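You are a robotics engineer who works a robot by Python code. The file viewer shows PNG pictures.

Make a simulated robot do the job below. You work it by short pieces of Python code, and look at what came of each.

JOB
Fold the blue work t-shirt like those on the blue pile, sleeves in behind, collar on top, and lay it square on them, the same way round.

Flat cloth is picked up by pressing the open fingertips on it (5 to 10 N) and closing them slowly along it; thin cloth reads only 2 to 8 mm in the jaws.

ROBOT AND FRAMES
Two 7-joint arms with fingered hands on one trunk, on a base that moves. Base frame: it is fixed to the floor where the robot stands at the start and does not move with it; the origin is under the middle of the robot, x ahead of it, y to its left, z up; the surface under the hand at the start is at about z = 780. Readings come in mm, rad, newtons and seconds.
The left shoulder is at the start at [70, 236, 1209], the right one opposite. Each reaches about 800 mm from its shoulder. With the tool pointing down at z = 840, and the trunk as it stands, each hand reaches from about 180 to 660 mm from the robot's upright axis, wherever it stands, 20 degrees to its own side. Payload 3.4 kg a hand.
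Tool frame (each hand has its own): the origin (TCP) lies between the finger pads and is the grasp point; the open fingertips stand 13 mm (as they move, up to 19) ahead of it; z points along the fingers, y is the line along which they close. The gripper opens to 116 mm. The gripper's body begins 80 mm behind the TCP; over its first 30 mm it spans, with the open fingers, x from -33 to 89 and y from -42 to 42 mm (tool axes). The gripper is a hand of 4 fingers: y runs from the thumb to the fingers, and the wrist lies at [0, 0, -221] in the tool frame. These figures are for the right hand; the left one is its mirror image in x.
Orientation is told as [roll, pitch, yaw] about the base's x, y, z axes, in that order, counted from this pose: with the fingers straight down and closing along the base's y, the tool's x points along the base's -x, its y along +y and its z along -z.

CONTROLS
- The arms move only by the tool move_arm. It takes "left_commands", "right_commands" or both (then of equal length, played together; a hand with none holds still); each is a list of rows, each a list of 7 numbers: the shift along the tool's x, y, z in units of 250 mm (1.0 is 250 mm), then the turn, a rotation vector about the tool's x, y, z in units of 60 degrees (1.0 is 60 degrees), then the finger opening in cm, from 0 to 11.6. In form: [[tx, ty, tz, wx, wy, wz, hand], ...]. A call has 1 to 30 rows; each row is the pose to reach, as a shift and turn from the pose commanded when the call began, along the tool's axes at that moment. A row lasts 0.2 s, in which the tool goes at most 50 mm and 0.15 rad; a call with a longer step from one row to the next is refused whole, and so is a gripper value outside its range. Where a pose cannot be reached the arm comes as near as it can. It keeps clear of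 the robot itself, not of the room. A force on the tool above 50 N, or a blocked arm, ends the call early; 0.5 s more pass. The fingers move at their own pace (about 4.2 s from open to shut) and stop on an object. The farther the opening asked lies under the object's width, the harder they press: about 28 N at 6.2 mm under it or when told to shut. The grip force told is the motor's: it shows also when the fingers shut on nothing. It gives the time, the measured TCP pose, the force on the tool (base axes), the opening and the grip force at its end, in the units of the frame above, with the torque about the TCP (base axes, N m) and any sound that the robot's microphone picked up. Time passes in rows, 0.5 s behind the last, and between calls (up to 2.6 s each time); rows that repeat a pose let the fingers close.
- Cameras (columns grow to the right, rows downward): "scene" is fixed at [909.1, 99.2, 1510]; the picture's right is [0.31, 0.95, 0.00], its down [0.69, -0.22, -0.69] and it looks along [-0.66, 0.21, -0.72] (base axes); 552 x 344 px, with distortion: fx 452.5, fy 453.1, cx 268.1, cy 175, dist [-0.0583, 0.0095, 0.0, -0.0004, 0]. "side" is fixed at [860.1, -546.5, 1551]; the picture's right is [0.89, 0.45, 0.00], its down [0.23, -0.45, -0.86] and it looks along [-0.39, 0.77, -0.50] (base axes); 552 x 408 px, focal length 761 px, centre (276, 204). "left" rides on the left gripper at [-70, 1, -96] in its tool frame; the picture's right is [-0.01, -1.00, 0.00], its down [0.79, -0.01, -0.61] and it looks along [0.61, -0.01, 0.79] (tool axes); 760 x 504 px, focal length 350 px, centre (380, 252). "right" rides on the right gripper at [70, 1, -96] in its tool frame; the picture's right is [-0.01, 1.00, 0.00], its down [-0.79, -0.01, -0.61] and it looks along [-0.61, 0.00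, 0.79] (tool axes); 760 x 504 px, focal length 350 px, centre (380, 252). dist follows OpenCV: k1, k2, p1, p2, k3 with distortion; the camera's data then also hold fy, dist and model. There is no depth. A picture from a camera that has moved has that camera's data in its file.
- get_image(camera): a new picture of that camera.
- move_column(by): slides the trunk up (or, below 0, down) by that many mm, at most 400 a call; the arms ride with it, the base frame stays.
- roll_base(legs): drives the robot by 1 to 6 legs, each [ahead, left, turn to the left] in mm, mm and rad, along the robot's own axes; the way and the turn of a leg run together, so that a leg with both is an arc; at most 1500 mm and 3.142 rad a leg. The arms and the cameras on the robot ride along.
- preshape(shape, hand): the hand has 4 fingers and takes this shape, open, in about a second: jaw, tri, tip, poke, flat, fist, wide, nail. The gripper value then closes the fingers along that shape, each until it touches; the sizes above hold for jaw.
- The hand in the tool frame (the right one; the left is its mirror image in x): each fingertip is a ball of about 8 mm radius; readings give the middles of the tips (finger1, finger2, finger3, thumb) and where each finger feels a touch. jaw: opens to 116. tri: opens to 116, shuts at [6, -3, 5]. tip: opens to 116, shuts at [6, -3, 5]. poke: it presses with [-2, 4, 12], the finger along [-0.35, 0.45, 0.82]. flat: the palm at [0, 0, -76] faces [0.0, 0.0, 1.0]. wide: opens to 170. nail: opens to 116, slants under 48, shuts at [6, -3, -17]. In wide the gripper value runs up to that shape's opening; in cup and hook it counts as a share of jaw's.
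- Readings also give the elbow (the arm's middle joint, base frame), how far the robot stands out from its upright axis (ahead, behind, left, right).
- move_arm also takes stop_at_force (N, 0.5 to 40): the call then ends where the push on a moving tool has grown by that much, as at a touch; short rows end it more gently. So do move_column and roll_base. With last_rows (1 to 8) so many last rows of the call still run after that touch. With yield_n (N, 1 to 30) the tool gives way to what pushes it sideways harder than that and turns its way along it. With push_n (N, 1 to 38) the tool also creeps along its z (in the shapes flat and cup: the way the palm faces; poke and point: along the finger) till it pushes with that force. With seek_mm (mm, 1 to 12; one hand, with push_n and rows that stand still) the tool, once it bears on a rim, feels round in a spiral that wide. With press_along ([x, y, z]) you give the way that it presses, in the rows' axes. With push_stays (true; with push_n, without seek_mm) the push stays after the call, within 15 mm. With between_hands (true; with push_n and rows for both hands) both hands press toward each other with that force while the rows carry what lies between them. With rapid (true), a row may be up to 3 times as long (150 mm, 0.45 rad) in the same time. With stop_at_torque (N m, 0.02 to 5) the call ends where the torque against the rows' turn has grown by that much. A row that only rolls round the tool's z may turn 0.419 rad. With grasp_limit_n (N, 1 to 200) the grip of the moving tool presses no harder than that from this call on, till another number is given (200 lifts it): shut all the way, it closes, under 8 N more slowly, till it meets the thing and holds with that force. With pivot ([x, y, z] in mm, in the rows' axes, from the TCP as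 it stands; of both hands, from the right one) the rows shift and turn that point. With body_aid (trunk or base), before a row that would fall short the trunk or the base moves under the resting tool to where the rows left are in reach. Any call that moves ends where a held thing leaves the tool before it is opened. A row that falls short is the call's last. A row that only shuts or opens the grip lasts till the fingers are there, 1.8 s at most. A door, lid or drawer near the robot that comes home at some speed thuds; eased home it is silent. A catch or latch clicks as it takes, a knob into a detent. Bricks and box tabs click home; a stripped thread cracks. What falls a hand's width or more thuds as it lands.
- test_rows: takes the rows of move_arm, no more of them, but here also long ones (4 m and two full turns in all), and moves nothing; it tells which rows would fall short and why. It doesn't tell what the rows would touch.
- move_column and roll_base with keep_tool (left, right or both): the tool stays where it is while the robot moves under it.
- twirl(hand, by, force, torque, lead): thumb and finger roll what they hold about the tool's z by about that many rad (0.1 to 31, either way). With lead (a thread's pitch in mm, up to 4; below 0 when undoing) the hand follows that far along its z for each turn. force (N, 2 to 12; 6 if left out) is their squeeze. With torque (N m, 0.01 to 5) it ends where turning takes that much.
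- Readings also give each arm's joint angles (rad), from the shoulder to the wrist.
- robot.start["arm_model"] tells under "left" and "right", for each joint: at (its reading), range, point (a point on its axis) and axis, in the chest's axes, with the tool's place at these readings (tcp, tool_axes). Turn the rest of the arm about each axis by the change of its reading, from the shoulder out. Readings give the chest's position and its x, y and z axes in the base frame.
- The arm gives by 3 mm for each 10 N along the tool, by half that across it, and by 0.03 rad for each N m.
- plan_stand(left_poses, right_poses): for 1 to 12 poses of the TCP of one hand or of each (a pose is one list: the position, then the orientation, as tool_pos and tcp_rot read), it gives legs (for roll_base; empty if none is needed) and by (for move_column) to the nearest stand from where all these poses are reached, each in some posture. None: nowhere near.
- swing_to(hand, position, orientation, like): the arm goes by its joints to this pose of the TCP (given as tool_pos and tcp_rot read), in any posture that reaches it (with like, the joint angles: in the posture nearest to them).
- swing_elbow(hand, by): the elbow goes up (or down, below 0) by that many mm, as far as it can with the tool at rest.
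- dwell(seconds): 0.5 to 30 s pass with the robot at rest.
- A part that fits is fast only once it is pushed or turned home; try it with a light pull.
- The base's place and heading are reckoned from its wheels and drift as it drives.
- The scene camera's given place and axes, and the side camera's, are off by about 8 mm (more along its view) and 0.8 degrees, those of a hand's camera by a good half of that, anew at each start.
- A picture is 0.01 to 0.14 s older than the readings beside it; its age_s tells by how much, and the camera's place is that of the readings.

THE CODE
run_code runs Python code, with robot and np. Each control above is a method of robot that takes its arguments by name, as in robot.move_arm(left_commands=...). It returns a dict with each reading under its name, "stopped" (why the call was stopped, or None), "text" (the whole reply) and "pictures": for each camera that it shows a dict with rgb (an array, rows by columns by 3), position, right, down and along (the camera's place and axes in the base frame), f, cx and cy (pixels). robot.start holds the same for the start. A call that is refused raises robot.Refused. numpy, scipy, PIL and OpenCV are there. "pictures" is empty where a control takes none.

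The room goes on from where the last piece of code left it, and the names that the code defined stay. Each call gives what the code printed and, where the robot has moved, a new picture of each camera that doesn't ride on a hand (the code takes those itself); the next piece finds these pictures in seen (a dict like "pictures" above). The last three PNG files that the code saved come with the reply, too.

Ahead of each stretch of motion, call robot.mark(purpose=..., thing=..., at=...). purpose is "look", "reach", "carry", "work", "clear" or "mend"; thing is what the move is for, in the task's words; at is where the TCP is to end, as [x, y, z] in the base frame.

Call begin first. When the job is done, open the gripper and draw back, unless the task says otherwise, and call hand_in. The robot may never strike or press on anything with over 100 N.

Request:
begin()

```text
The code runs in /workdir/runs/start0.
t: 0.0
left_tool_pos: [378.4, 449.6, 1105.2]
left_tcp_rot: [0.0, 0.0, -0.002]
left_force: [0.0, 0.0, 0.0]
left_wrist_torque: [0.0, 0.0, 0.0]
left_finger_gap: 115.9
left_grasp_force: 0.1
left_shape: jaw
left_fingertips: [[-18.7, 66.5, 4.5], [19.2, 66.5, 4.4], [18.8, -66.9, 4.5], [-19.0, -66.8, 4.8]]
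left_joint angles: [0.45, 1.541, -0.058, 1.868, 1.662, -1.951, 1.89]
left_elbow: [100.0, 509.0, 1213.0]
right_tool_pos: [411.9, 6.2, 1025.5]
right_tcp_rot: [-0.002, -0.002, 0.0]
right_force: [0.0, 0.0, 0.0]
right_wrist_torque: [0.0, 0.0, 0.0]
right_finger_gap: 115.9
right_grasp_force: 0.0
right_shape: jaw
right_fingertips: [[19.7, 65.8, 4.4], [-18.8, 66.5, 5.2], [-18.5, -65.9, 4.6], [18.7, -65.8, 5.3]]
right_joint angles: [1.581, 0.304, -1.464, 1.737, 1.593, -1.677, -0.136]
right_elbow: [339.0, -290.0, 1215.0]
trunk travel left (down, up): [-716.0, 224.0]
robot x, y, heading: [2.1, -3.8, 0.003]
stands out: [470.0, 260.0, 570.0, 340.0]
chest position: [2.9, 1.9, 1209.1]
chest axes: [[1.0, 0.0, -0.0024], [0.0, 1.0, -0.0016], [0.0024, 0.0016, 1.0]]
at 0 s; pictures: scene, side
```

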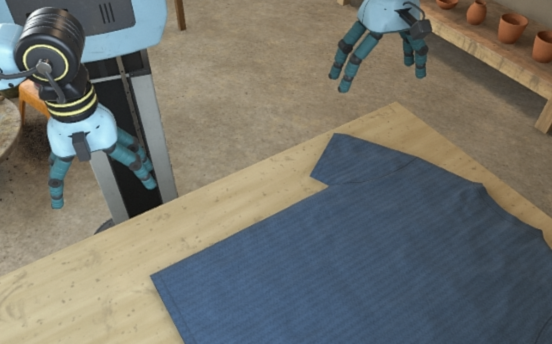

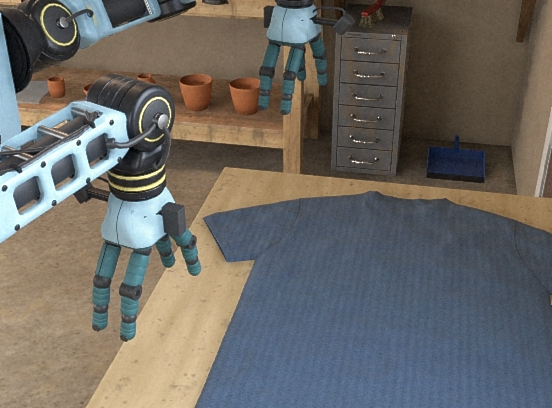

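```python
from PIL import Image
import cv2
print(robot.start.keys())
for c in ['left','right']:
    r=robot.get_image(camera=c)
    p=r['pictures'][c]
    print({k:v for k,v in p.items() if k!='rgb'})
    Image.fromarray(p['rgb']).save(f'{c}0.png')
    globals()['p_'+c]=p
for c in ['scene','side']:
    print({k:v for k,v in robot.start['pictures'][c].items() if k!='rgb'})
print(robot.start['arm_model'])
```

```text
dict_keys(['stopped', 'text', 't', 'left_tool_pos', 'left_tcp_rot', 'left_force', 'left_wrist_torque', 'left_finger_gap', 'left_grasp_force', 'left_shape', 'left_fingertips', 'left_joint angles', 'left_elbow', 'right_tool_pos', 'right_tcp_rot', 'right_force', 'right_wrist_torque', 'right_finger_gap', 'right_grasp_force', 'right_shape', 'right_fingertips', 'right_joint angles', 'right_elbow', 'trunk travel left (down, up)', 'robot x, y, heading', 'stands out', 'chest position', 'chest axes', 'pictures', 'arm_model'])
{'position': array([ 448. ,  450. , 1201.4]), 'right': array([ 7.8e-03, -1.0e+00,  7.0e-04]), 'down': array([-0.7937, -0.0058,  0.6083]), 'along': array([-0.6083, -0.0054, -0.7937]), 'f': 349.8, 'cx': 380.0, 'cy': 252.0, 'age_s': 0.13}
{'position': array([ 342. ,    7.4, 1121.4]), 'right': array([ 0.0086,  1.    , -0.0011]), 'down': array([ 0.7946, -0.0061,  0.607 ]), 'along': array([ 0.607 , -0.0061, -0.7947]), 'f': 349.8, 'cx': 380.0, 'cy': 252.0, 'age_s': 0.107}
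{'position': array([ 909.1,   99.2, 1510. ]), 'right': array([0.3086, 0.9512, 0.    ]), 'down': array([ 0.6891, -0.2236, -0.6894]), 'along': array([-0.6557,  0.2128, -0.7244]), 'f': 452.5, 'cx': 268.1, 'cy': 175.0, 'fy': 453.1, 'dist': array([-0.0583,  0.0095,  0.    , -0.0004,  0.    ]), 'model': 'radial', 'age_s': 0.105}
{'position': array([ 860.1, -546.5, 1551. ]), 'right': array([0.8919, 0.4522, 0.    ]), 'down': array([ 0.2275, -0.4487, -0.8642]), 'along': array([-0.3908,  0.7708, -0.5031]), 'f': 761.3, 'cx': 276.0, 'cy': 204.0, 'age_s': 0.119}
{'left': {'at': [0.4496, 1.5406, -0.05812, 1.86715, 1.66155, -1.95145, 1.89106], 'range': [[-1.15192, 2.96706], [-0.40143, 2.56563], [-2.56563, 2.56563], [0.03491, 2.51327], [-2.86234, 2.86234], [-2.00713, 2.00713], [-3.00197, 3.00197]], 'point': [[67.1, 167.3, 0.5], [67.1, 234.2, 0.6], [68.2, 316.2, -1.5], [97.2, 507.5, 4.6], [190.7, 506.4, 43.5], [372.2, 445.7, 120.8], [372.4, 445.8, 65.8]], 'axis': [[0.0, -1.0, -0.0016], [0.8996, -0.0007, 0.4367], [-0.0132, -0.9996, 0.0256], [0.3835, -0.0287, -0.9231], [-0.8793, 0.2941, -0.3745], [-0.3158, -0.9488, -0.0036], [-0.0041, -0.0024, 1.0]], 'slides': [False, False, False, False, False, False, False], 'tcp': [373.1, 446.2, -100.6], 'tool_axes': [[-1.0, 0.0011, -0.0041], [0.0011, 1.0, 0.0024], [0.0041, 0.0024, -1.0]]}, 'right': {'at': [1.58057, 0.30299, -1.46381, 1.7366, 1.59418, -1.67674, -0.13614], 'range': [[-1.15192, 2.96706], [-0.40143, 2.56563], [-2.56563, 2.56563], [0.03491, 2.51327], [-2.86234, 2.86234], [-2.00713, 2.00713], [-3.00197, 3.00197]], 'point': [[67.1, -171.1, 0.0], [67.1, -238.0, -0.1], [145.5, -262.4, 0.8], [336.6, -292.4, 6.1], [378.0, -200.7, 17.5], [405.6, 2.6, 39.9], [406.0, 2.7, -15.1]], 'axis': [[0.0, -1.0, -0.0016], [0.0121, 0.0016, -0.9999], [0.9544, -0.2984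, 0.011], [-0.0438, -0.1034, 0.9937], [0.1339, 0.985, 0.1085], [0.9908, -0.1353, 0.0061], [0.0064, 0.0019, -1.0]], 'slides': [False, False, False, False, False, False, False], 'tcp': [407.1, 3.1, -181.6], 'tool_axes': [[-1.0, -0.0005, -0.0064], [-0.0005, 1.0, 0.0019], [0.0064, 0.0019, -1.0]]}}
at 0 s; pictures: left0.png, right0.png
```

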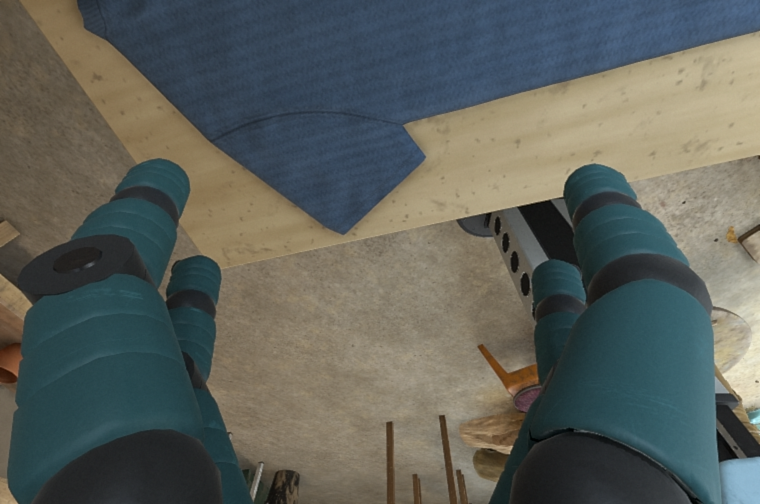

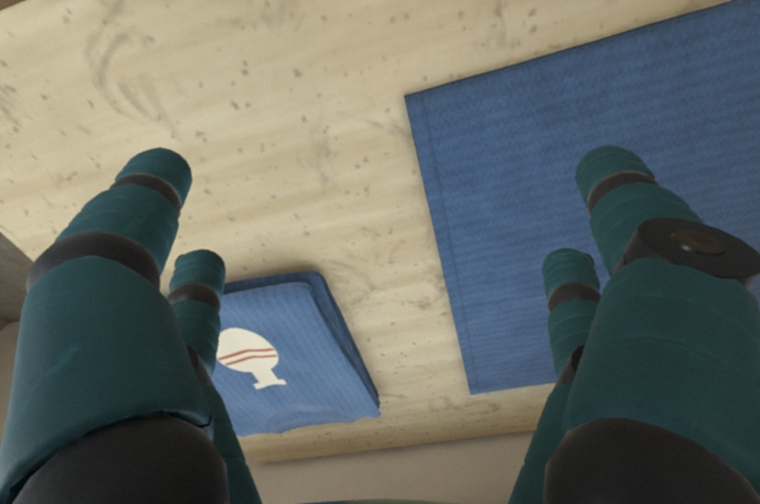

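```python
def proj(p,P):
    P=np.asarray(P,float); d=P-p['position']
    x=d@p['right']; y=d@p['down']; z=d@p['along']
    zz=np.where(z>1e-3,z,np.nan)
    a=x/zz;b=y/zz
    if 'dist' in p:
        k1,k2,p1,p2,k3=p['dist']; r2=a*a+b*b
        s=1+k1*r2+k2*r2*r2+k3*r2**3
        a,b=a*s+2*p1*a*b+p2*(r2+2*a*a), b*s+p1*(r2+2*b*b)+2*p2*a*b
    return np.stack([p['cx']+p['f']*a,p['cy']+p.get('fy',p['f'])*b],-1)
def ray(p,u,v):
    a=(u-p['cx'])/p['f']; b=(v-p['cy'])/p.get('fy',p['f'])
    if 'dist' in p:
        K=np.array([[p['f'],0,p['cx']],[0,p['fy'],p['cy']],[0,0,1]])
        a,b=cv2.undistortPoints(np.array([[[u,v]]],float),K,np.array(p['dist']))[0,0]
    return a*p['right']+b*p['down']+p['along']
def bp(p,u,v,z=780):
    d=ray(p,u,v); t=(z-p['position'][2])/d[2]
    return p['position']+t*d
def top(p,z=780,xr=(100,1300),yr=(-700,900),s=0.6,grid=100):
    # picture: up = +x, left = +y
    xs=np.arange(xr[1],xr[0],-1/s); ys=np.arange(yr[1],yr[0],-1/s)
    X,Y=np.meshgrid(xs,ys,indexing='ij')
    uv=proj(p,np.stack([X,Y,np.full_like(X,z)],-1))
    uv=np.nan_to_num(uv,nan=-10)
    im=cv2.remap(p['rgb'],uv[...,0].astype(np.float32),uv[...,1].astype(np.float32),cv2.INTER_CUBIC)
    im=np.ascontiguousarray(im)
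    if grid:
        ov=im.copy()
        for x in range(int(np.ceil(xr[0]/grid)*grid),int(xr[1]),grid):
            r=int(round((xr[1]-x)*s)); cv2.line(ov,(0,r),(im.shape[1],r),(255,255,0),1)
        for y in range(int(np.ceil(yr[0]/grid)*grid),int(yr[1]),grid):
            c=int(round((yr[1]-y)*s)); cv2.line(ov,(c,0),(c,im.shape[0]),(255,255,0),1)
        im=cv2.addWeighted(ov,0.3,im,0.7,0)
        for x in range(int(np.ceil(xr[0]/grid)*grid),int(xr[1]),grid):
            r=int(round((xr[1]-x)*s)); cv2.putText(im,str(x),(2,r-2),0,0.4,(255,60,60),1)
        for y in range(int(np.ceil(yr[0]/grid)*grid),int(yr[1]),grid):
            c=int(round((yr[1]-y)*s)); cv2.putText(im,str(y),(c+2,12),0,0.4,(255,60,60),1)
    return im
def save(im,n): Image.fromarray(im).save(n)
P0=dict(robot.start['pictures']); P0['left']=p_left; P0['right']=p_right
save(top(p_right),'t_right.png')
save(np.vstack([top(P0['scene'],xr=(100,1100)),top(P0['side'],xr=(100,1100))]),'t_fixed.png')
save(top(p_left),'t_left.png')
```

```text
at 0 s; pictures: t_right.png, t_fixed.png, t_left.png
```

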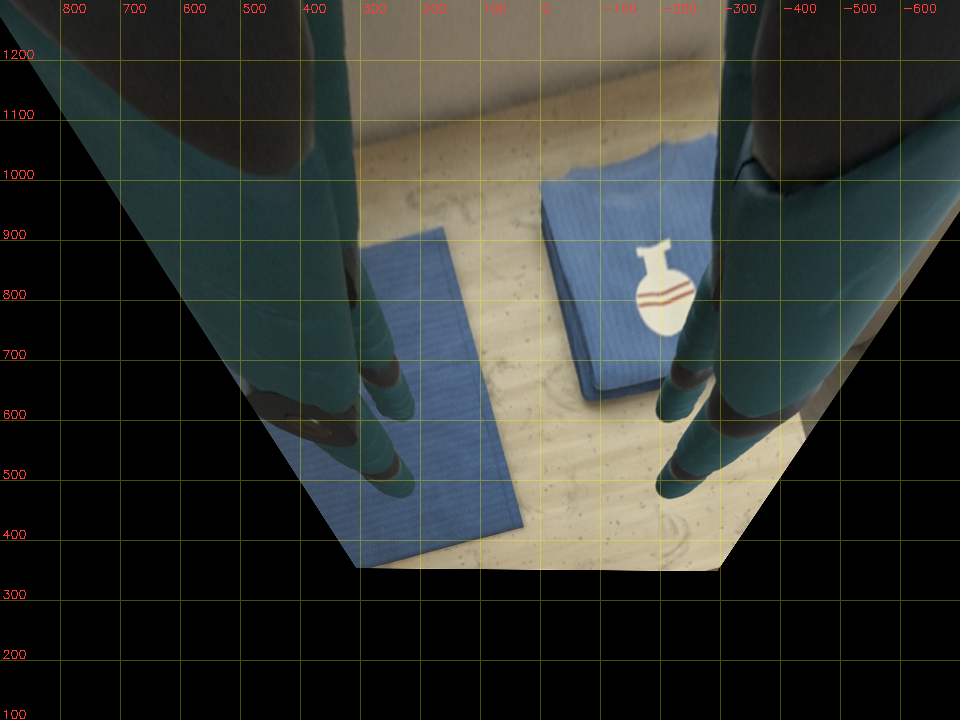

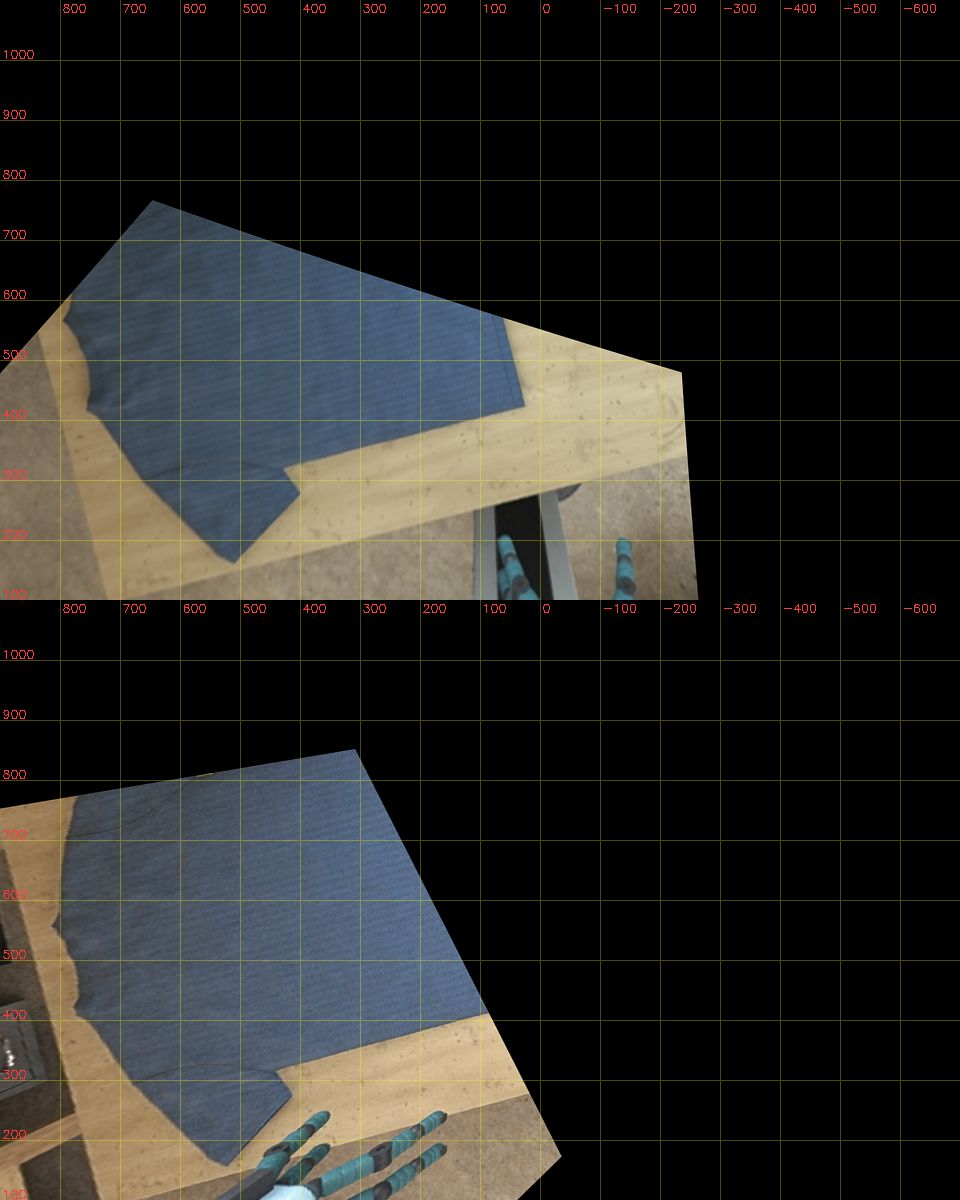

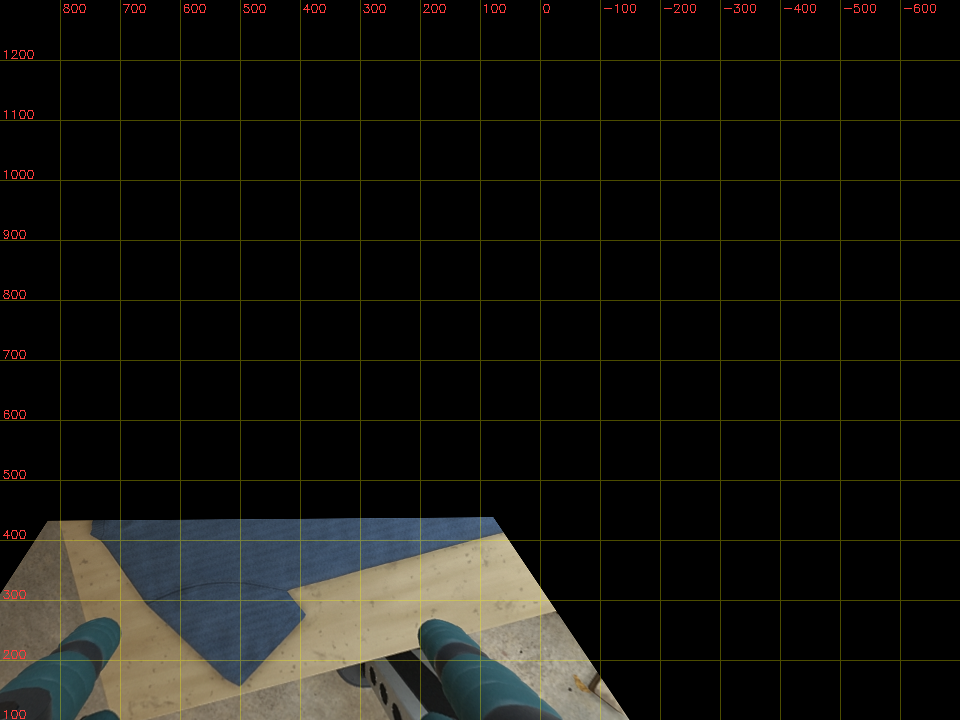

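```python
def crop(p,u0,v0,u1,v1,k=3):
    return cv2.resize(p['rgb'][v0:v1,u0:u1],None,fx=k,fy=k,interpolation=cv2.INTER_CUBIC)
save(crop(P0['right'],180,240,420,470,4),'a.png')
save(crop(P0['scene'],0,0,300,300,3),'b.png')
save(crop(P0['left'],380,130,760,504,2.5),'c.png')
```

```text
at 0 s; pictures: a.png, b.png, c.png
```

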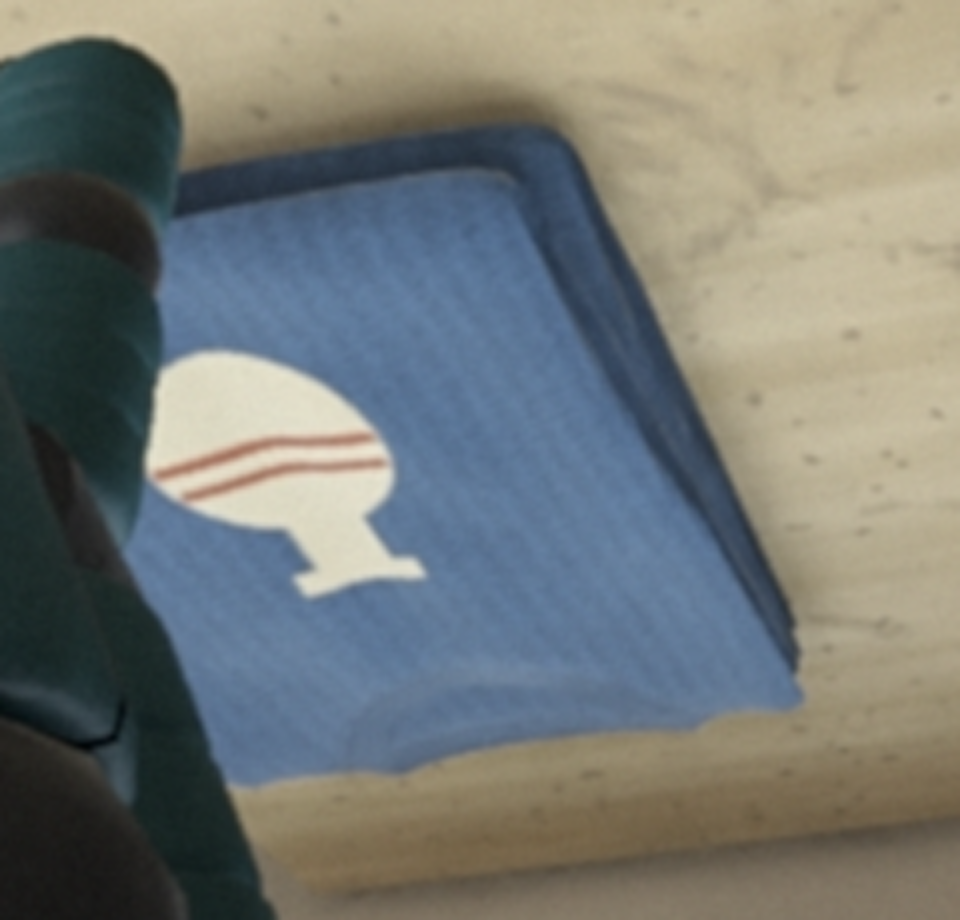

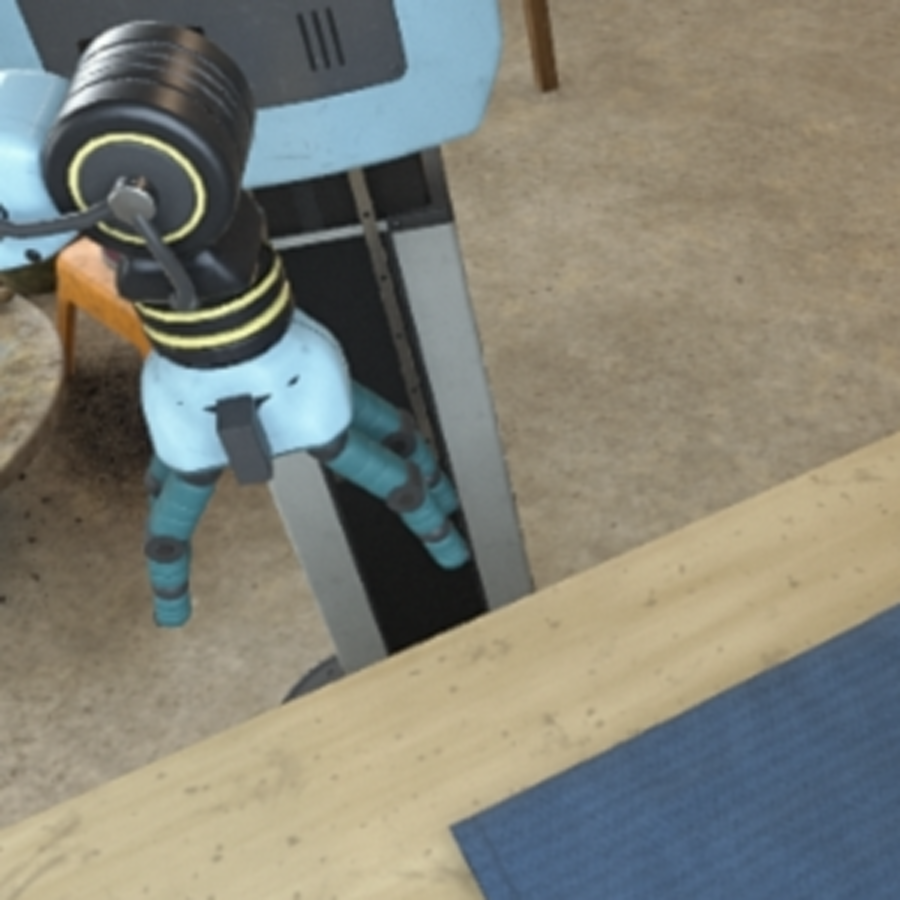

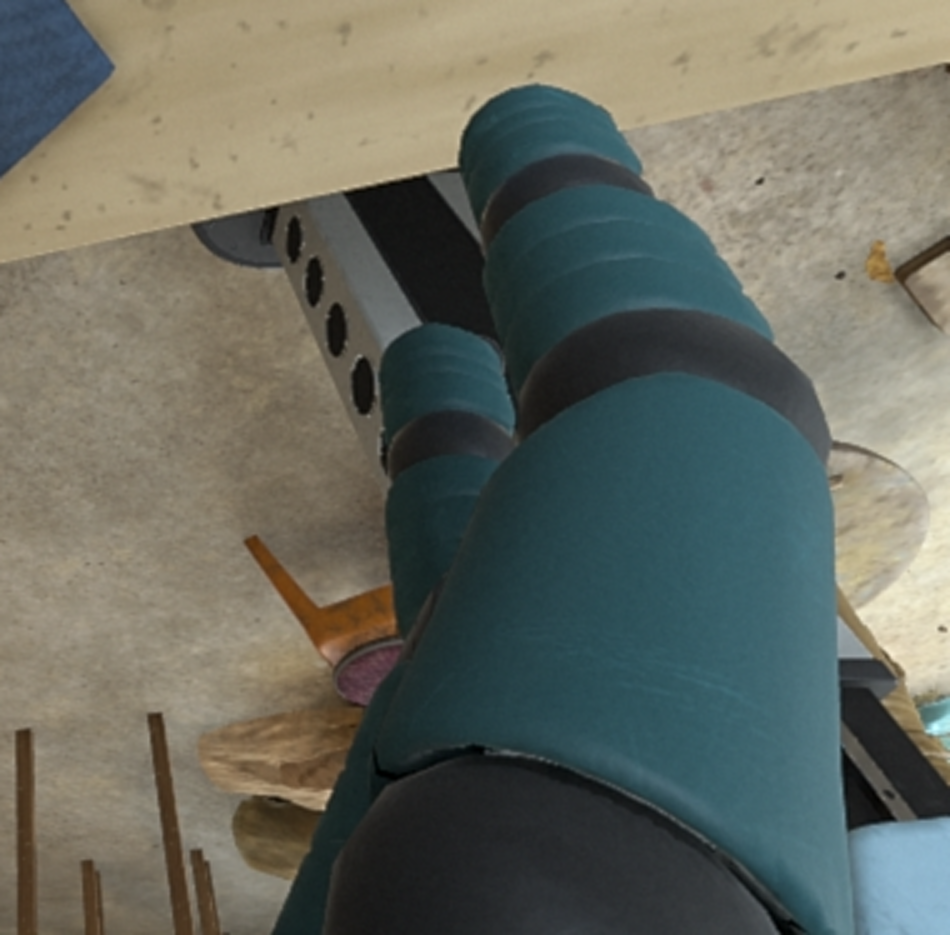

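```python
S=P0['scene'];L=P0['left'];Rr=P0['right'];SD=P0['side']
def tri(obs):
    A=np.zeros((3,3));b=np.zeros(3)
    for p,u,v in obs:
        d=ray(p,u,v);d=d/np.linalg.norm(d);M=np.eye(3)-np.outer(d,d);A+=M;b+=M@p['position']
    return np.linalg.solve(A,b)
for z in (0,100,200,300):
    print(z,bp(L,457,221,z).round(),bp(L,487,237,z).round(),bp(S,95,233,z).round(),bp(S,112,219,z).round())
for z in (300,500,700,900):
    print(z,'col',bp(S,453/3,220/3,z).round(),bp(S,535/3,590/3,z).round(),bp(S,340/3,670/3,z).round(),bp(L,380+300/2.5,130+200/2.5,z).round(),bp(L,380+385/2.5,130+340/2.5,z).round())
for z in (900,950,1000,1050):
    print(z,'chest',bp(S,478/3,132/3,z).round(),bp(S,250/3,185/3,z).round(),bp(L,380+860/2.5,130+825/2.5,z).round())
# table height via triangulation
print('sleeve tip',tri([(S,335,133),(L,343,234),(SD,204,218)]))
print('sleeve low',tri([(S,310,176),(L,426,157),(SD,227,262)]))
print('hem',tri([(S,150,276),(Rr,404,95)]))
print('corner',tri([(S,396,101),(L,222,269),(SD,225,167)]))
print(bp(S,0,275),bp(S,396,101),bp(L,222,269),bp(L,759,156))
```

```text
0 [-312.  131.    0.] [-390.   -6.    0.] [-364. -241.    0.] [-417. -167.    0.]
100 [-249.  158.  100.] [-321.   32.  100.] [-280. -218.  100.] [-329. -149.  100.]
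200 [-186.  184.  200.] [-251.   70.  200.] [-195. -196.  200.] [-242. -132.  200.]
300 [-122.  211.  300.] [-181.  108.  300.] [-111. -173.  300.] [-154. -114.  300.]
300 col [-988.  132.  300.] [-184.  120.  300.] [-133. -111.  300.] [-83.  88. 300.] [-298.  -73.  300.]
500 col [-675.  127.  500.] [ -3. 116. 500.] [ 39. -76. 500.] [ 35. 169. 500.] [-133.   43.  500.]
700 col [-361.  121.  700.] [178. 113. 700.] [211. -42. 700.] [153. 249. 700.] [ 33. 159. 700.]
900 col [-47. 116. 900.] [358. 110. 900.] [384.  -7. 900.] [270. 329. 900.] [198. 275. 900.]
900 chest [-176.  155.  900.] [-154.  -38.  900.] [-302. -243.  900.]
950 chest [-87. 150. 950.] [-67. -27. 950.] [-177. -128.  950.]
1000 chest [   2.  146. 1000.] [  20.  -16. 1000.] [ -53.  -13. 1000.]
1050 chest [  91.  141. 1050.] [ 108.   -4. 1050.] [  71.  102. 1050.]
sleeve tip [173.69142316 502.4320376  795.11345585]
sleeve low [285.94749221 394.99275785 793.17421265]
hem [423.25515336  27.44873176 776.61172424]
corner [112.55035855 692.32525339 801.71766557]
[ 339.12405534 -244.13538129  780.        ] [ 95.37516101 720.61949296 780.        ] [ 89.47316462 695.85730342 780.        ] [280.28735387 -27.32979297 780.        ]
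at 0 s; pictures: none, as the robot has not moved
```

```python
a=bp(S,0,275);b=bp(S,396,101);print('table edge angle',np.degrees(np.arctan2(-(b-a)[0],(b-a)[1])))
a=bp(L,759,156);b=bp(L,222,269);print('table edge angle',np.degrees(np.arctan2(-(b-a)[0],(b-a)[1])))
a=bp(Rr,404,95);b=bp(Rr,470,394);print('hem angle',np.degrees(np.arctan2((b-a)[1],(b-a)[0])),np.linalg.norm(b-a))
TH=np.radians(14.5)
EV=np.array([np.cos(TH),np.sin(TH),0]);EU=np.array([-np.sin(TH),np.cos(TH),0]);EZ=np.array([0,0,1.])
def T(P): P=np.asarray(P,float); return np.array([P@EV,P@EU,P[2]])
def B(v,u,z): return v*EV+u*EU+z*EZ
np.set_printoptions(precision=1,suppress=True,linewidth=160)
def topT(p,z=780,vr=(200,1150),ur=(-650,750),s=0.7,grid=100):
    q=dict(p); 
    for k in ('position','right','down','along'): q[k]=T(p[k])
    return top(q,z,vr,ur,s,grid)
for n,pp,uv in [('hem near',Rr,(404,95)),('hem far',Rr,(470,394)),('hem near S',S,(150,276)),('tip S',S,(335,133)),('tip L',L,(343,234)),('low S',S,(310,176)),('low L',L,(426,157)),('pit S',S,(329,185)),('pit L',L,(403,124)),('neck1 S',S,(482,183)),('neck2 S',S,(541,230)),('neck1 SD',SD,(373,191)),('neck2 SD',SD,(446,198)),('neck1 L',L,(84,28))]:
    print(n,T(bp(pp,*uv)))
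for z in (780,800,810,820,830,840):
    pts={'neckR':(400,772),'neckL':(697,730),'shL':(803,703),'topNL':(515,175),'botNL':(560,128),'botFL':(798,660),'vaseTop':(362,578),'vaseBot':(222,352),'shR?':(235,786)}
    print(z,{k:T(bp(Rr,180+u/4,240+v/4,z))[:2].round().tolist() for k,(u,v) in pts.items()})
save(topT(Rr,815,(500,1100),(-650,-100),1.6,50),'a.png')
save(np.vstack([topT(S,vr=(200,1000),ur=(-300,750),s=.9),topT(SD,vr=(200,1000),ur=(-300,750),s=.9)]),'b.png')
```

```text
table edge angle 14.179256133980092
table edge angle 14.78073727102863
hem angle 15.004620361741338 517.2400017038483
hem near [415.9 -78.4 780. ]
hem far [933.1 -73.8 780. ]
hem near S [418.8 -80.7 780. ]
tip S [287.3 455.7 780. ]
tip L [278.3 445.9 780. ]
low S [371.6 318.4 780. ]
low L [364.8 309.  780. ]
pit S [415.8 337.5 780. ]
pit L [411.8 328.7 780. ]
neck1 S [594.5 628.9 780. ]
neck2 S [747.8 627.6 780. ]
neck1 SD [596.8 644.6 780. ]
neck2 SD [745.4 647.3 780. ]
neck1 L [584.9 624.  780. ]
780 {'neckR': [979.0, -462.0], 'neckL': [977.0, -304.0], 'shL': [966.0, -247.0], 'topNL': [611.0, -251.0], 'botNL': [596.0, -229.0], 'botFL': [927.0, -239.0], 'vaseTop': [814.0, -404.0], 'vaseBot': [666.0, -388.0], 'shR?': [971.0, -551.0]}
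800 {'neckR': [942.0, -440.0], 'neckL': [940.0, -290.0], 'shL': [929.0, -237.0], 'topNL': [595.0, -241.0], 'botNL': [581.0, -220.0], 'botFL': [893.0, -230.0], 'vaseTop': [786.0, -385.0], 'vaseBot': [646.0, -370.0], 'shR?': [934.0, -523.0]}
810 {'neckR': [923.0, -429.0], 'neckL': [921.0, -284.0], 'shL': [910.0, -232.0], 'topNL': [587.0, -236.0], 'botNL': [573.0, -216.0], 'botFL': [875.0, -225.0], 'vaseTop': [772.0, -375.0], 'vaseBot': [637.0, -361.0], 'shR?': [915.0, -509.0]}
820 {'neckR': [904.0, -417.0], 'neckL': [902.0, -277.0], 'shL': [891.0, -227.0], 'topNL': [579.0, -231.0], 'botNL': [565.0, -211.0], 'botFL': [858.0, -220.0], 'vaseTop': [758.0, -366.0], 'vaseBot': [627.0, -352.0], 'shR?': [897.0, -496.0]}
830 {'neckR': [885.0, -406.0], 'neckL': [883.0, -271.0], 'shL': [873.0, -222.0], 'topNL': [571.0, -226.0], 'botNL': [558.0, -207.0], 'botFL': [840.0, -216.0], 'vaseTop': [744.0, -356.0], 'vaseBot': [617.0, -343.0], 'shR?': [878.0, -482.0]}
840 {'neckR': [866.0, -395.0], 'neckL': [864.0, -264.0], 'shL': [854.0, -217.0], 'topNL': [563.0, -221.0], 'botNL': [550.0, -203.0], 'botFL': [823.0, -211.0], 'vaseTop': [730.0, -347.0], 'vaseBot': [607.0, -334.0], 'shR?': [859.0, -468.0]}
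at 0 s; pictures: a.png, b.png
```

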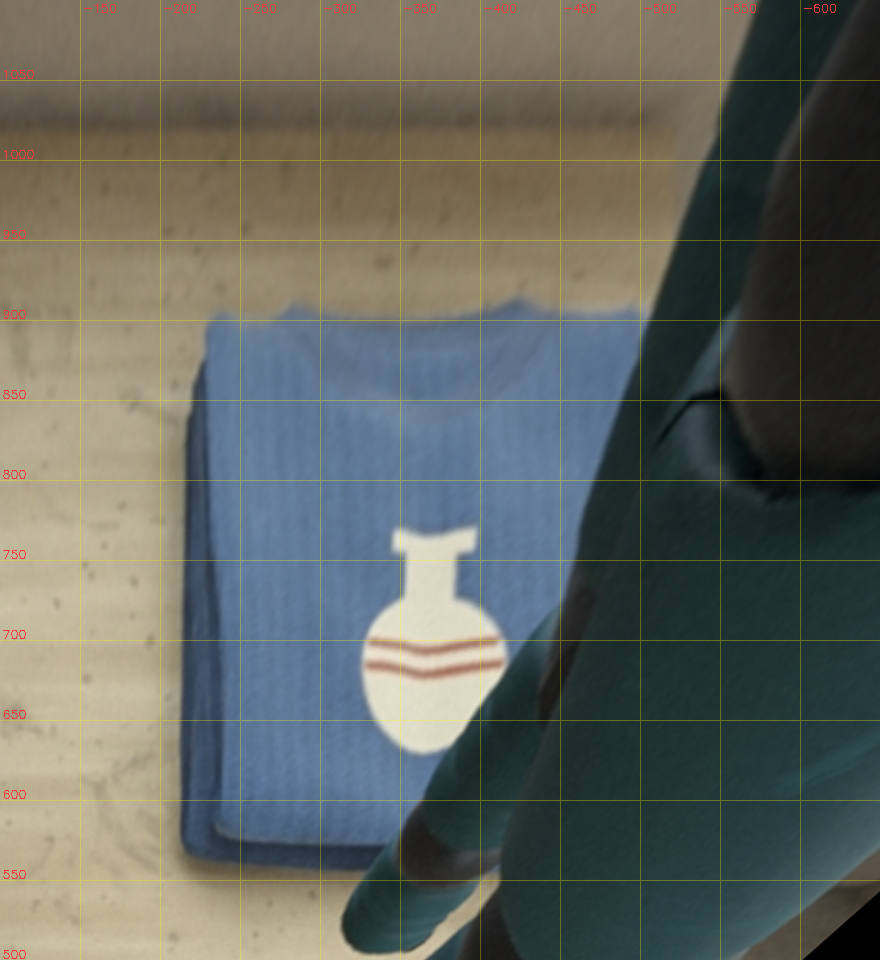

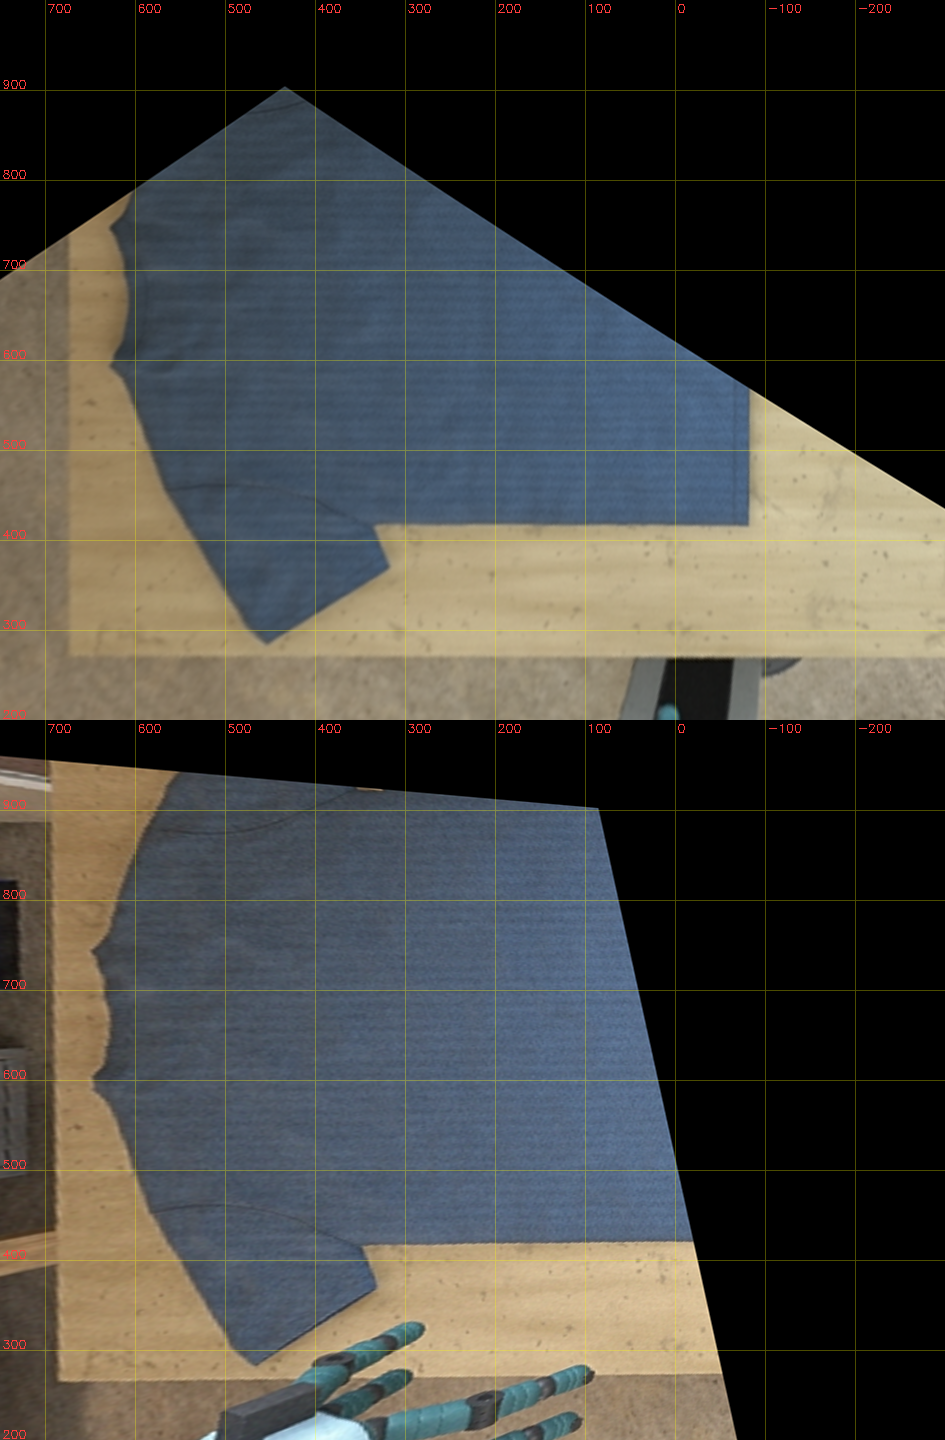

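```python
from scipy.spatial.transform import Rotation as Rot, Slerp
from scipy.optimize import least_squares
R0=np.diag([-1.,1,-1])
def Rrpy(r): return Rot.from_euler('xyz',r).as_matrix()@R0
def rpy(R): return Rot.from_matrix(R@R0).as_euler('xyz')
AM=robot.start['arm_model']
def fk(h,q,full=False):
    m=AM[h];R=np.eye(3);t=np.zeros(3);pts=[]
    for i in range(7):
        p=np.array(m['point'][i]);a=np.array(m['axis'][i]);a=a/np.linalg.norm(a)
        pts.append(R@p+t)
        Ri=Rot.from_rotvec(a*(q[i]-m['at'][i])).as_matrix()
        t=R@(p-Ri@p)+t;R=R@Ri
    P=R@np.array(m['tcp'])+t;RR=R@np.array(m['tool_axes']).T
    return (P,RR,pts) if full else (P,RR)
def ik(h,P,R,q0=None):
    m=AM[h];lo,hi=np.array(m['range']).T
    q0=np.array(m['at'] if q0 is None else q0)
    def f(q):
        p,r=fk(h,q);return np.r_[p-P,200*Rot.from_matrix(r@R.T).as_rotvec(),0.5*(q-q0)]
    s=least_squares(f,np.clip(q0,lo+.03,hi-.03),bounds=(lo+.02,hi-.02))
    return s.x,np.linalg.norm(s.fun[:6])
def RT(yaw,tv=0,tu=0):
    """tool orientation: yaw (deg) in table axes; fingers lean toward +v by tv, toward +u by tu (deg)"""
    return Rot.from_rotvec(-EU*np.radians(tv)+EV*np.radians(tu)).as_matrix()@Rrpy([0,0,TH+np.radians(yaw)])
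def chk(h,vuz,R,stand,q0=None):
    v,u,hd,z=stand
    Rb=Rot.from_euler('z',TH+np.radians(hd)).as_matrix()
    q,e=ik(h,Rb.T@(B(*vuz)-B(v,u,z)),Rb.T@R,q0)
    el=T(Rb@fk(h,q,True)[2][3]+B(v,u,z))
    return q,e,el
np.set_printoptions(precision=2,suppress=True,linewidth=160)
st=(-10,190,0,1150)
for h,yaws,pts in [('right',(-90,90),[(450,-45,900),(450,-45,790),(250,-45,830),(330,-45,900),(420,-45,810)]),('left',(-58,122),[(345,412,900),(345,412,790),(145,412,830),(330,412,1000),(540,412,810)])]:
    for y in yaws:
        q=None
        for i,p in enumerate(pts):
            yy=y-(0,0,0,32,64)[i]*(h=='left')
            q,e,el=chk(h,p,RT(yy),st,q);print(h,yy,p,q,round(e,1),el.round())
import inspect
print([m for m in dir(robot) if not m.startswith('_')])
```

```text
right -90 (450, -45, 900) [ 1.44  0.98 -1.51  1.85  1.49 -1.55  0.87] 0.0 [ 233. -259. 1129.]
right -90 (450, -45, 790) [ 1.27  0.92 -1.61  1.74  1.33 -1.32  0.86] 0.0 [ 237. -248. 1092.]
right -90 (250, -45, 830) [ 2.07  1.19 -2.55  2.49  1.32 -1.15  1.26] 16.5 [ 170. -296. 1184.]
right -90 (330, -45, 900) [ 2.22  1.15 -2.37  2.36  1.62 -1.27  1.1 ] 0.0 [ 172. -290. 1211.]
right -90 (420, -45, 810) [ 1.88  0.86 -2.33  1.91  1.6  -1.02  0.96] 0.0 [ 249. -241. 1190.]
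right 90 (450, -45, 900) [ 1.49  0.98 -1.56  1.85  1.51 -1.53 -2.27] 0.0 [ 233. -259. 1136.]
right 90 (450, -45, 790) [ 1.31  0.92 -1.67  1.74  1.35 -1.3  -2.28] 0.0 [ 239. -247. 1098.]
right 90 (250, -45, 830) [ 2.07  1.19 -2.55  2.49  1.32 -1.15 -1.88] 16.4 [ 170. -296. 1184.]
right 90 (330, -45, 900) [ 2.22  1.15 -2.37  2.36  1.62 -1.27 -2.04] 0.0 [ 172. -290. 1211.]
right 90 (420, -45, 810) [ 1.88  0.86 -2.33  1.91  1.6  -1.02 -2.18] 0.0 [ 249. -241. 1190.]
left -58 (345, 412, 900) [ 0.59  0.98 -0.62  2.3   1.23 -1.93  1.57] 0.0 [ 169.  642. 1025.]
left -58 (345, 412, 790) [ 0.4   0.98 -0.78  2.18  0.97 -1.65  1.48] 0.0 [ 143.  640. 1003.]
left -58 (145, 412, 830) [ 1.89  1.02 -2.54  2.49  1.4  -1.1   1.93] 78.6 [ 213.  649. 1179.]
left -90 (330, 412, 1000) [ 2.33  1.17 -2.1   2.33  1.9  -1.51  1.07] 0.0 [ 161.  666. 1230.]
left -122 (540, 412, 810) [ 1.65  0.58 -2.1   1.28  1.79 -1.13  0.07] 0.0 [ 300.  553. 1155.]
left 122 (345, 412, 900) [-0.22  2.45 -0.46  2.49  2.84 -0.1   2.98] 127.5 [ 126.  609. 1342.]
left 122 (345, 412, 790) [-0.81  2.3  -0.17  2.32  2.84  0.18  2.98] 111.4 [ 206.  631. 1255.]
left 122 (145, 412, 830) [-0.65  2.32 -0.55  2.49  2.84 -0.03  2.98] 109.4 [ 182.  635. 1276.]
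left 90 (330, 412, 1000) [-0.01  2.55 -0.18  2.29  2.81 -0.81  2.98] 86.0 [  87.  582. 1374.]
left 58 (540, 412, 810) [-1.13  2.55  0.54  1.52  2.22 -0.75  2.98] 48.1 [ 280.  565. 1229.]
['Refused', 'start']
at 0 s; pictures: none, as the robot has not moved
```

```python
last=dict(robot.start)
def upd(r,show=True):
    global last
    last=r
    if show:
        print('t',r['t'],'stopped',r['stopped'])
        for h in ('left','right'):
            print(' ',h,'vuz',T(r[h+'_tool_pos']).round(1),'rpyT',(np.degrees(r[h+'_tcp_rot'])-[0,0,np.degrees(TH)]).round(1),'F',T(r[h+'_force']).round(1),'gap',r[h+'_finger_gap'],'gf',r[h+'_grasp_force'])
        print('  chest',T(r['chest position']).round(1),'base',r['robot x, y, heading'])
    return r
def cur(h): return np.array(last[h+'_tool_pos'],float),Rrpy(last[h+'_tcp_rot'])
def mkrows(h,poses,ref=None):
    P,R=ref or cur(h)
    return [list(map(float,np.r_[R.T@(p-P)/250,Rot.from_matrix(R.T@r).as_rotvec()/(np.pi/3),g])) for p,r,g in poses]
from scipy.interpolate import PchipInterpolator
def curve(h,way,n,g0=None,ease=0.5,ts=None):
    """way: list of (vuz, R, grip cm); smooth curve from the present pose in n rows"""
    P,R=cur(h); g0=min(11.6,last[h+'_finger_gap']/10) if g0 is None else g0
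    Ps=np.array([P]+[B(*w[0]) for w in way]);Rs=Rot.from_matrix([R]+[w[1] for w in way]);G=[g0]+[w[2] for w in way]
    if ts is None:
        d=np.linalg.norm(np.diff(Ps,axis=0),axis=1)+1e-3
        d=np.maximum(d,200*(Rs[1:]*Rs[:-1].inv()).magnitude())
        ts=np.r_[0,np.cumsum(d)]/d.sum()
    s=np.arange(1,n+1)/n; s=(1-ease)*s+ease*(0.5-0.5*np.cos(np.pi*s)); s=np.clip(s,0,1); ts=np.array(ts,float); ts[-1]=1
    pp=PchipInterpolator(ts,Ps)(s);rr=Slerp(ts,Rs)(s).as_matrix();gg=np.interp(s,ts,G)
    return list(zip(pp,rr,gg))
def args(Lp,Rp):
    a={}
    if Lp is not None:a['left_commands']=mkrows('left',Lp)
    if Rp is not None:a['right_commands']=mkrows('right',Rp)
    return a
def go(Lp=None,Rp=None,**k): return upd(robot.move_arm(**args(Lp,Rp),**k))
def test(Lp=None,Rp=None): 
    r=robot.test_rows(**args(Lp,Rp)); print(r['text']); return r
def snap(c):
    return robot.get_image(camera=c)['pictures'][c]
def legto(v,u,hd):
    x,y,th=last['robot x, y, heading'];tg=B(v,u,0)[:2]-[x,y];dt=TH+np.radians(hd)-th
    c,s=np.cos(th),np.sin(th);d=np.array([c*tg[0]+s*tg[1],-s*tg[0]+c*tg[1]])
    if abs(dt)>1e-3:
        V=np.array([[np.sin(dt),-(1-np.cos(dt))],[1-np.cos(dt),np.sin(dt)]])/dt;d=np.linalg.solve(V,d)
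    return [float(d[0]),float(d[1]),float(dt)]
leg=legto(-10,190,0);print(leg)
robot.mark(purpose='reach',thing='blue t-shirt: near sleeve and hem corner',at=B(450,-45,800).tolist())
r=upd(robot.roll_base(legs=[leg]));print(r['text'])
pr=snap('right');pl=snap('left');save(pr['rgb'],'a.png');save(pl['rgb'],'b.png')
```

```text
[-35.30651340167161, 191.80601949103644, 0.2500727415391778]
t 2.1 stopped None
  left vuz [ 368.1  645.2 1104.4] rpyT [-0.2  0.1  0.1] F [ 0.  -0.3  0.4] gap 115.9 gf 0.1
  right vuz [ 402.6  201.7 1025.6] rpyT [-0.3  0.   0.2] F [-0.2 -0.4  0.1] gap 115.9 gf 0.1
  chest [  -6.4  196.4 1209.1] base [-54.6, 180.9, 0.251]
t: 2.1
left_tool_pos: [194.8, 716.8, 1104.4]
left_tcp_rot: [-0.004, 0.002, 0.255]
left_force: [0.1, -0.3, 0.4]
left_wrist_torque: [0.03, 0.02, 0.01]
left_finger_gap: 115.9
left_grasp_force: 0.1
left_shape: jaw
left_fingertips: [[-18.7, 66.5, 4.5], [19.2, 66.5, 4.4], [18.8, -66.9, 4.5], [-19.0, -66.8, 4.8]]
left_joint angles: [0.457, 1.532, -0.059, 1.864, 1.656, -1.96, 1.89]
left_elbow: [-88.0, 703.0, 1211.0]
right_tool_pos: [339.3, 296.1, 1025.6]
right_tcp_rot: [-0.005, 0.0, 0.257]
right_force: [-0.1, -0.4, 0.1]
right_wrist_torque: [0.06, -0.02, 0.01]
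right_finger_gap: 115.9
right_grasp_force: 0.1
right_shape: jaw
right_fingertips: [[19.7, 65.8, 4.4], [-18.8, 66.5, 5.2], [-18.5, -65.9, 4.6], [18.7, -65.8, 5.3]]
right_joint angles: [1.581, 0.3, -1.464, 1.733, 1.595, -1.679, -0.136]
right_elbow: [345.0, -10.0, 1215.0]
trunk travel left (down, up): [-716.0, 224.0]
robot x, y, heading: [-54.6, 180.9, 0.251]
stands out: [470.0, 260.0, 570.0, 340.0]
chest position: [-55.4, 188.5, 1209.1]
chest axes: [[0.9675, 0.2527, -0.0022], [-0.2528, 0.9675, -0.0032], [0.0014, 0.0036, 1.0]]
at 2 s; pictures: scene, side, a.png, b.png
```

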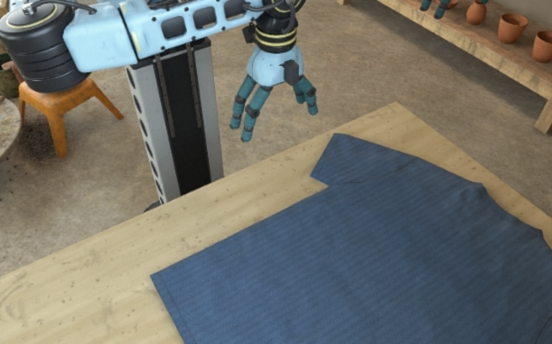

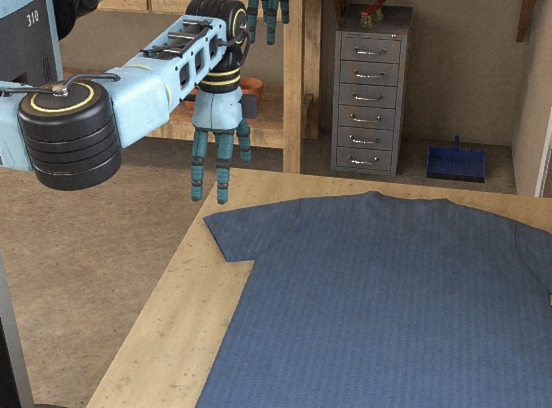

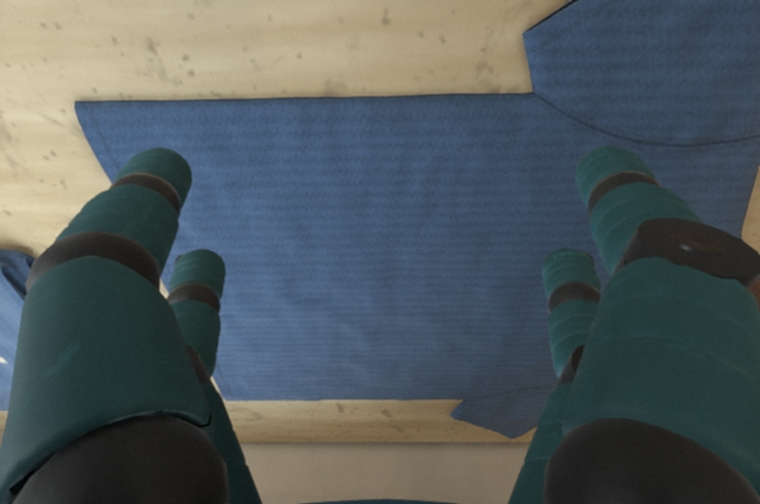

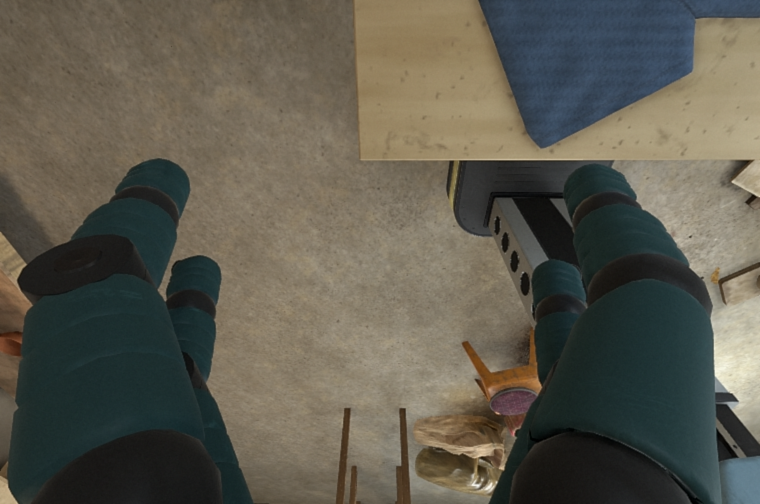

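```python
P1={'right':pr,'left':pl}
print('hem',T(bp(pr,75,101)),'pit',T(bp(pr,534,93)),'low',T(bp(pr,523,33)),'far low',T(bp(pr,450,416)),'far tip',T(bp(pr,513,438)),'far hem',T(bp(pr,231,400)))
print('tip',T(bp(pl,541,148)),'low',T(bp(pl,693,71)),'corner',T(bp(pl,360,160)))
Lp=curve('left',[((352,490,950),RT(-38),7.5)],9)
Rp=curve('right',[((440,0,950),RT(-52),7.5)],9)
test(Lp,Rp)
r=go(Lp,Rp)
pr=snap('right');pl=snap('left');save(pr['rgb'],'a.png');save(pl['rgb'],'b.png')
P2={'right':pr,'left':pl}
save(topT(pr,805,(500,1100),(-650,-100),1.6,50),'c.png')
```

```text
hem [416.58 -81.83 780.  ] pit [411.72 341.19 780.  ] low [365.11 319.96 780.  ] far low [987.34 331.21 780.  ] far tip [1075.69  470.92  780.  ] far hem [931.25 -73.11 780.  ]
tip [278.42 443.92 780.  ] low [365.8  303.51 780.  ] corner [260.63 667.9  780.  ]
every row is in reach
left fingertips at the last pose, as now bent (base frame): [[261.0, 613.0, 946.0], [226.0, 628.0, 946.0], [173.0, 507.0, 946.0], [208.0, 492.0, 945.0]]
right fingertips at the last pose, as now bent (base frame): [[451.0, 171.0, 945.0], [481.0, 148.0, 945.0], [400.0, 44.0, 945.0], [370.0, 67.0, 945.0]]
t 5.3 stopped None
  left vuz [350.  487.8 950.8] rpyT [  0.2  -0.2 -38. ] F [0.2 0.7 0.5] gap 74.5 gf 0.1
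  right vuz [439.6  -2.4 949.9] rpyT [  0.2  -0.1 -52.1] F [ 0.   0.1 -0.1] gap 74.3 gf 0.0
  chest [  -6.4  193.2 1208.6] base [-54.6, 181.0, 0.251]
at 5 s; pictures: scene, side, a.png, b.png, c.png
```

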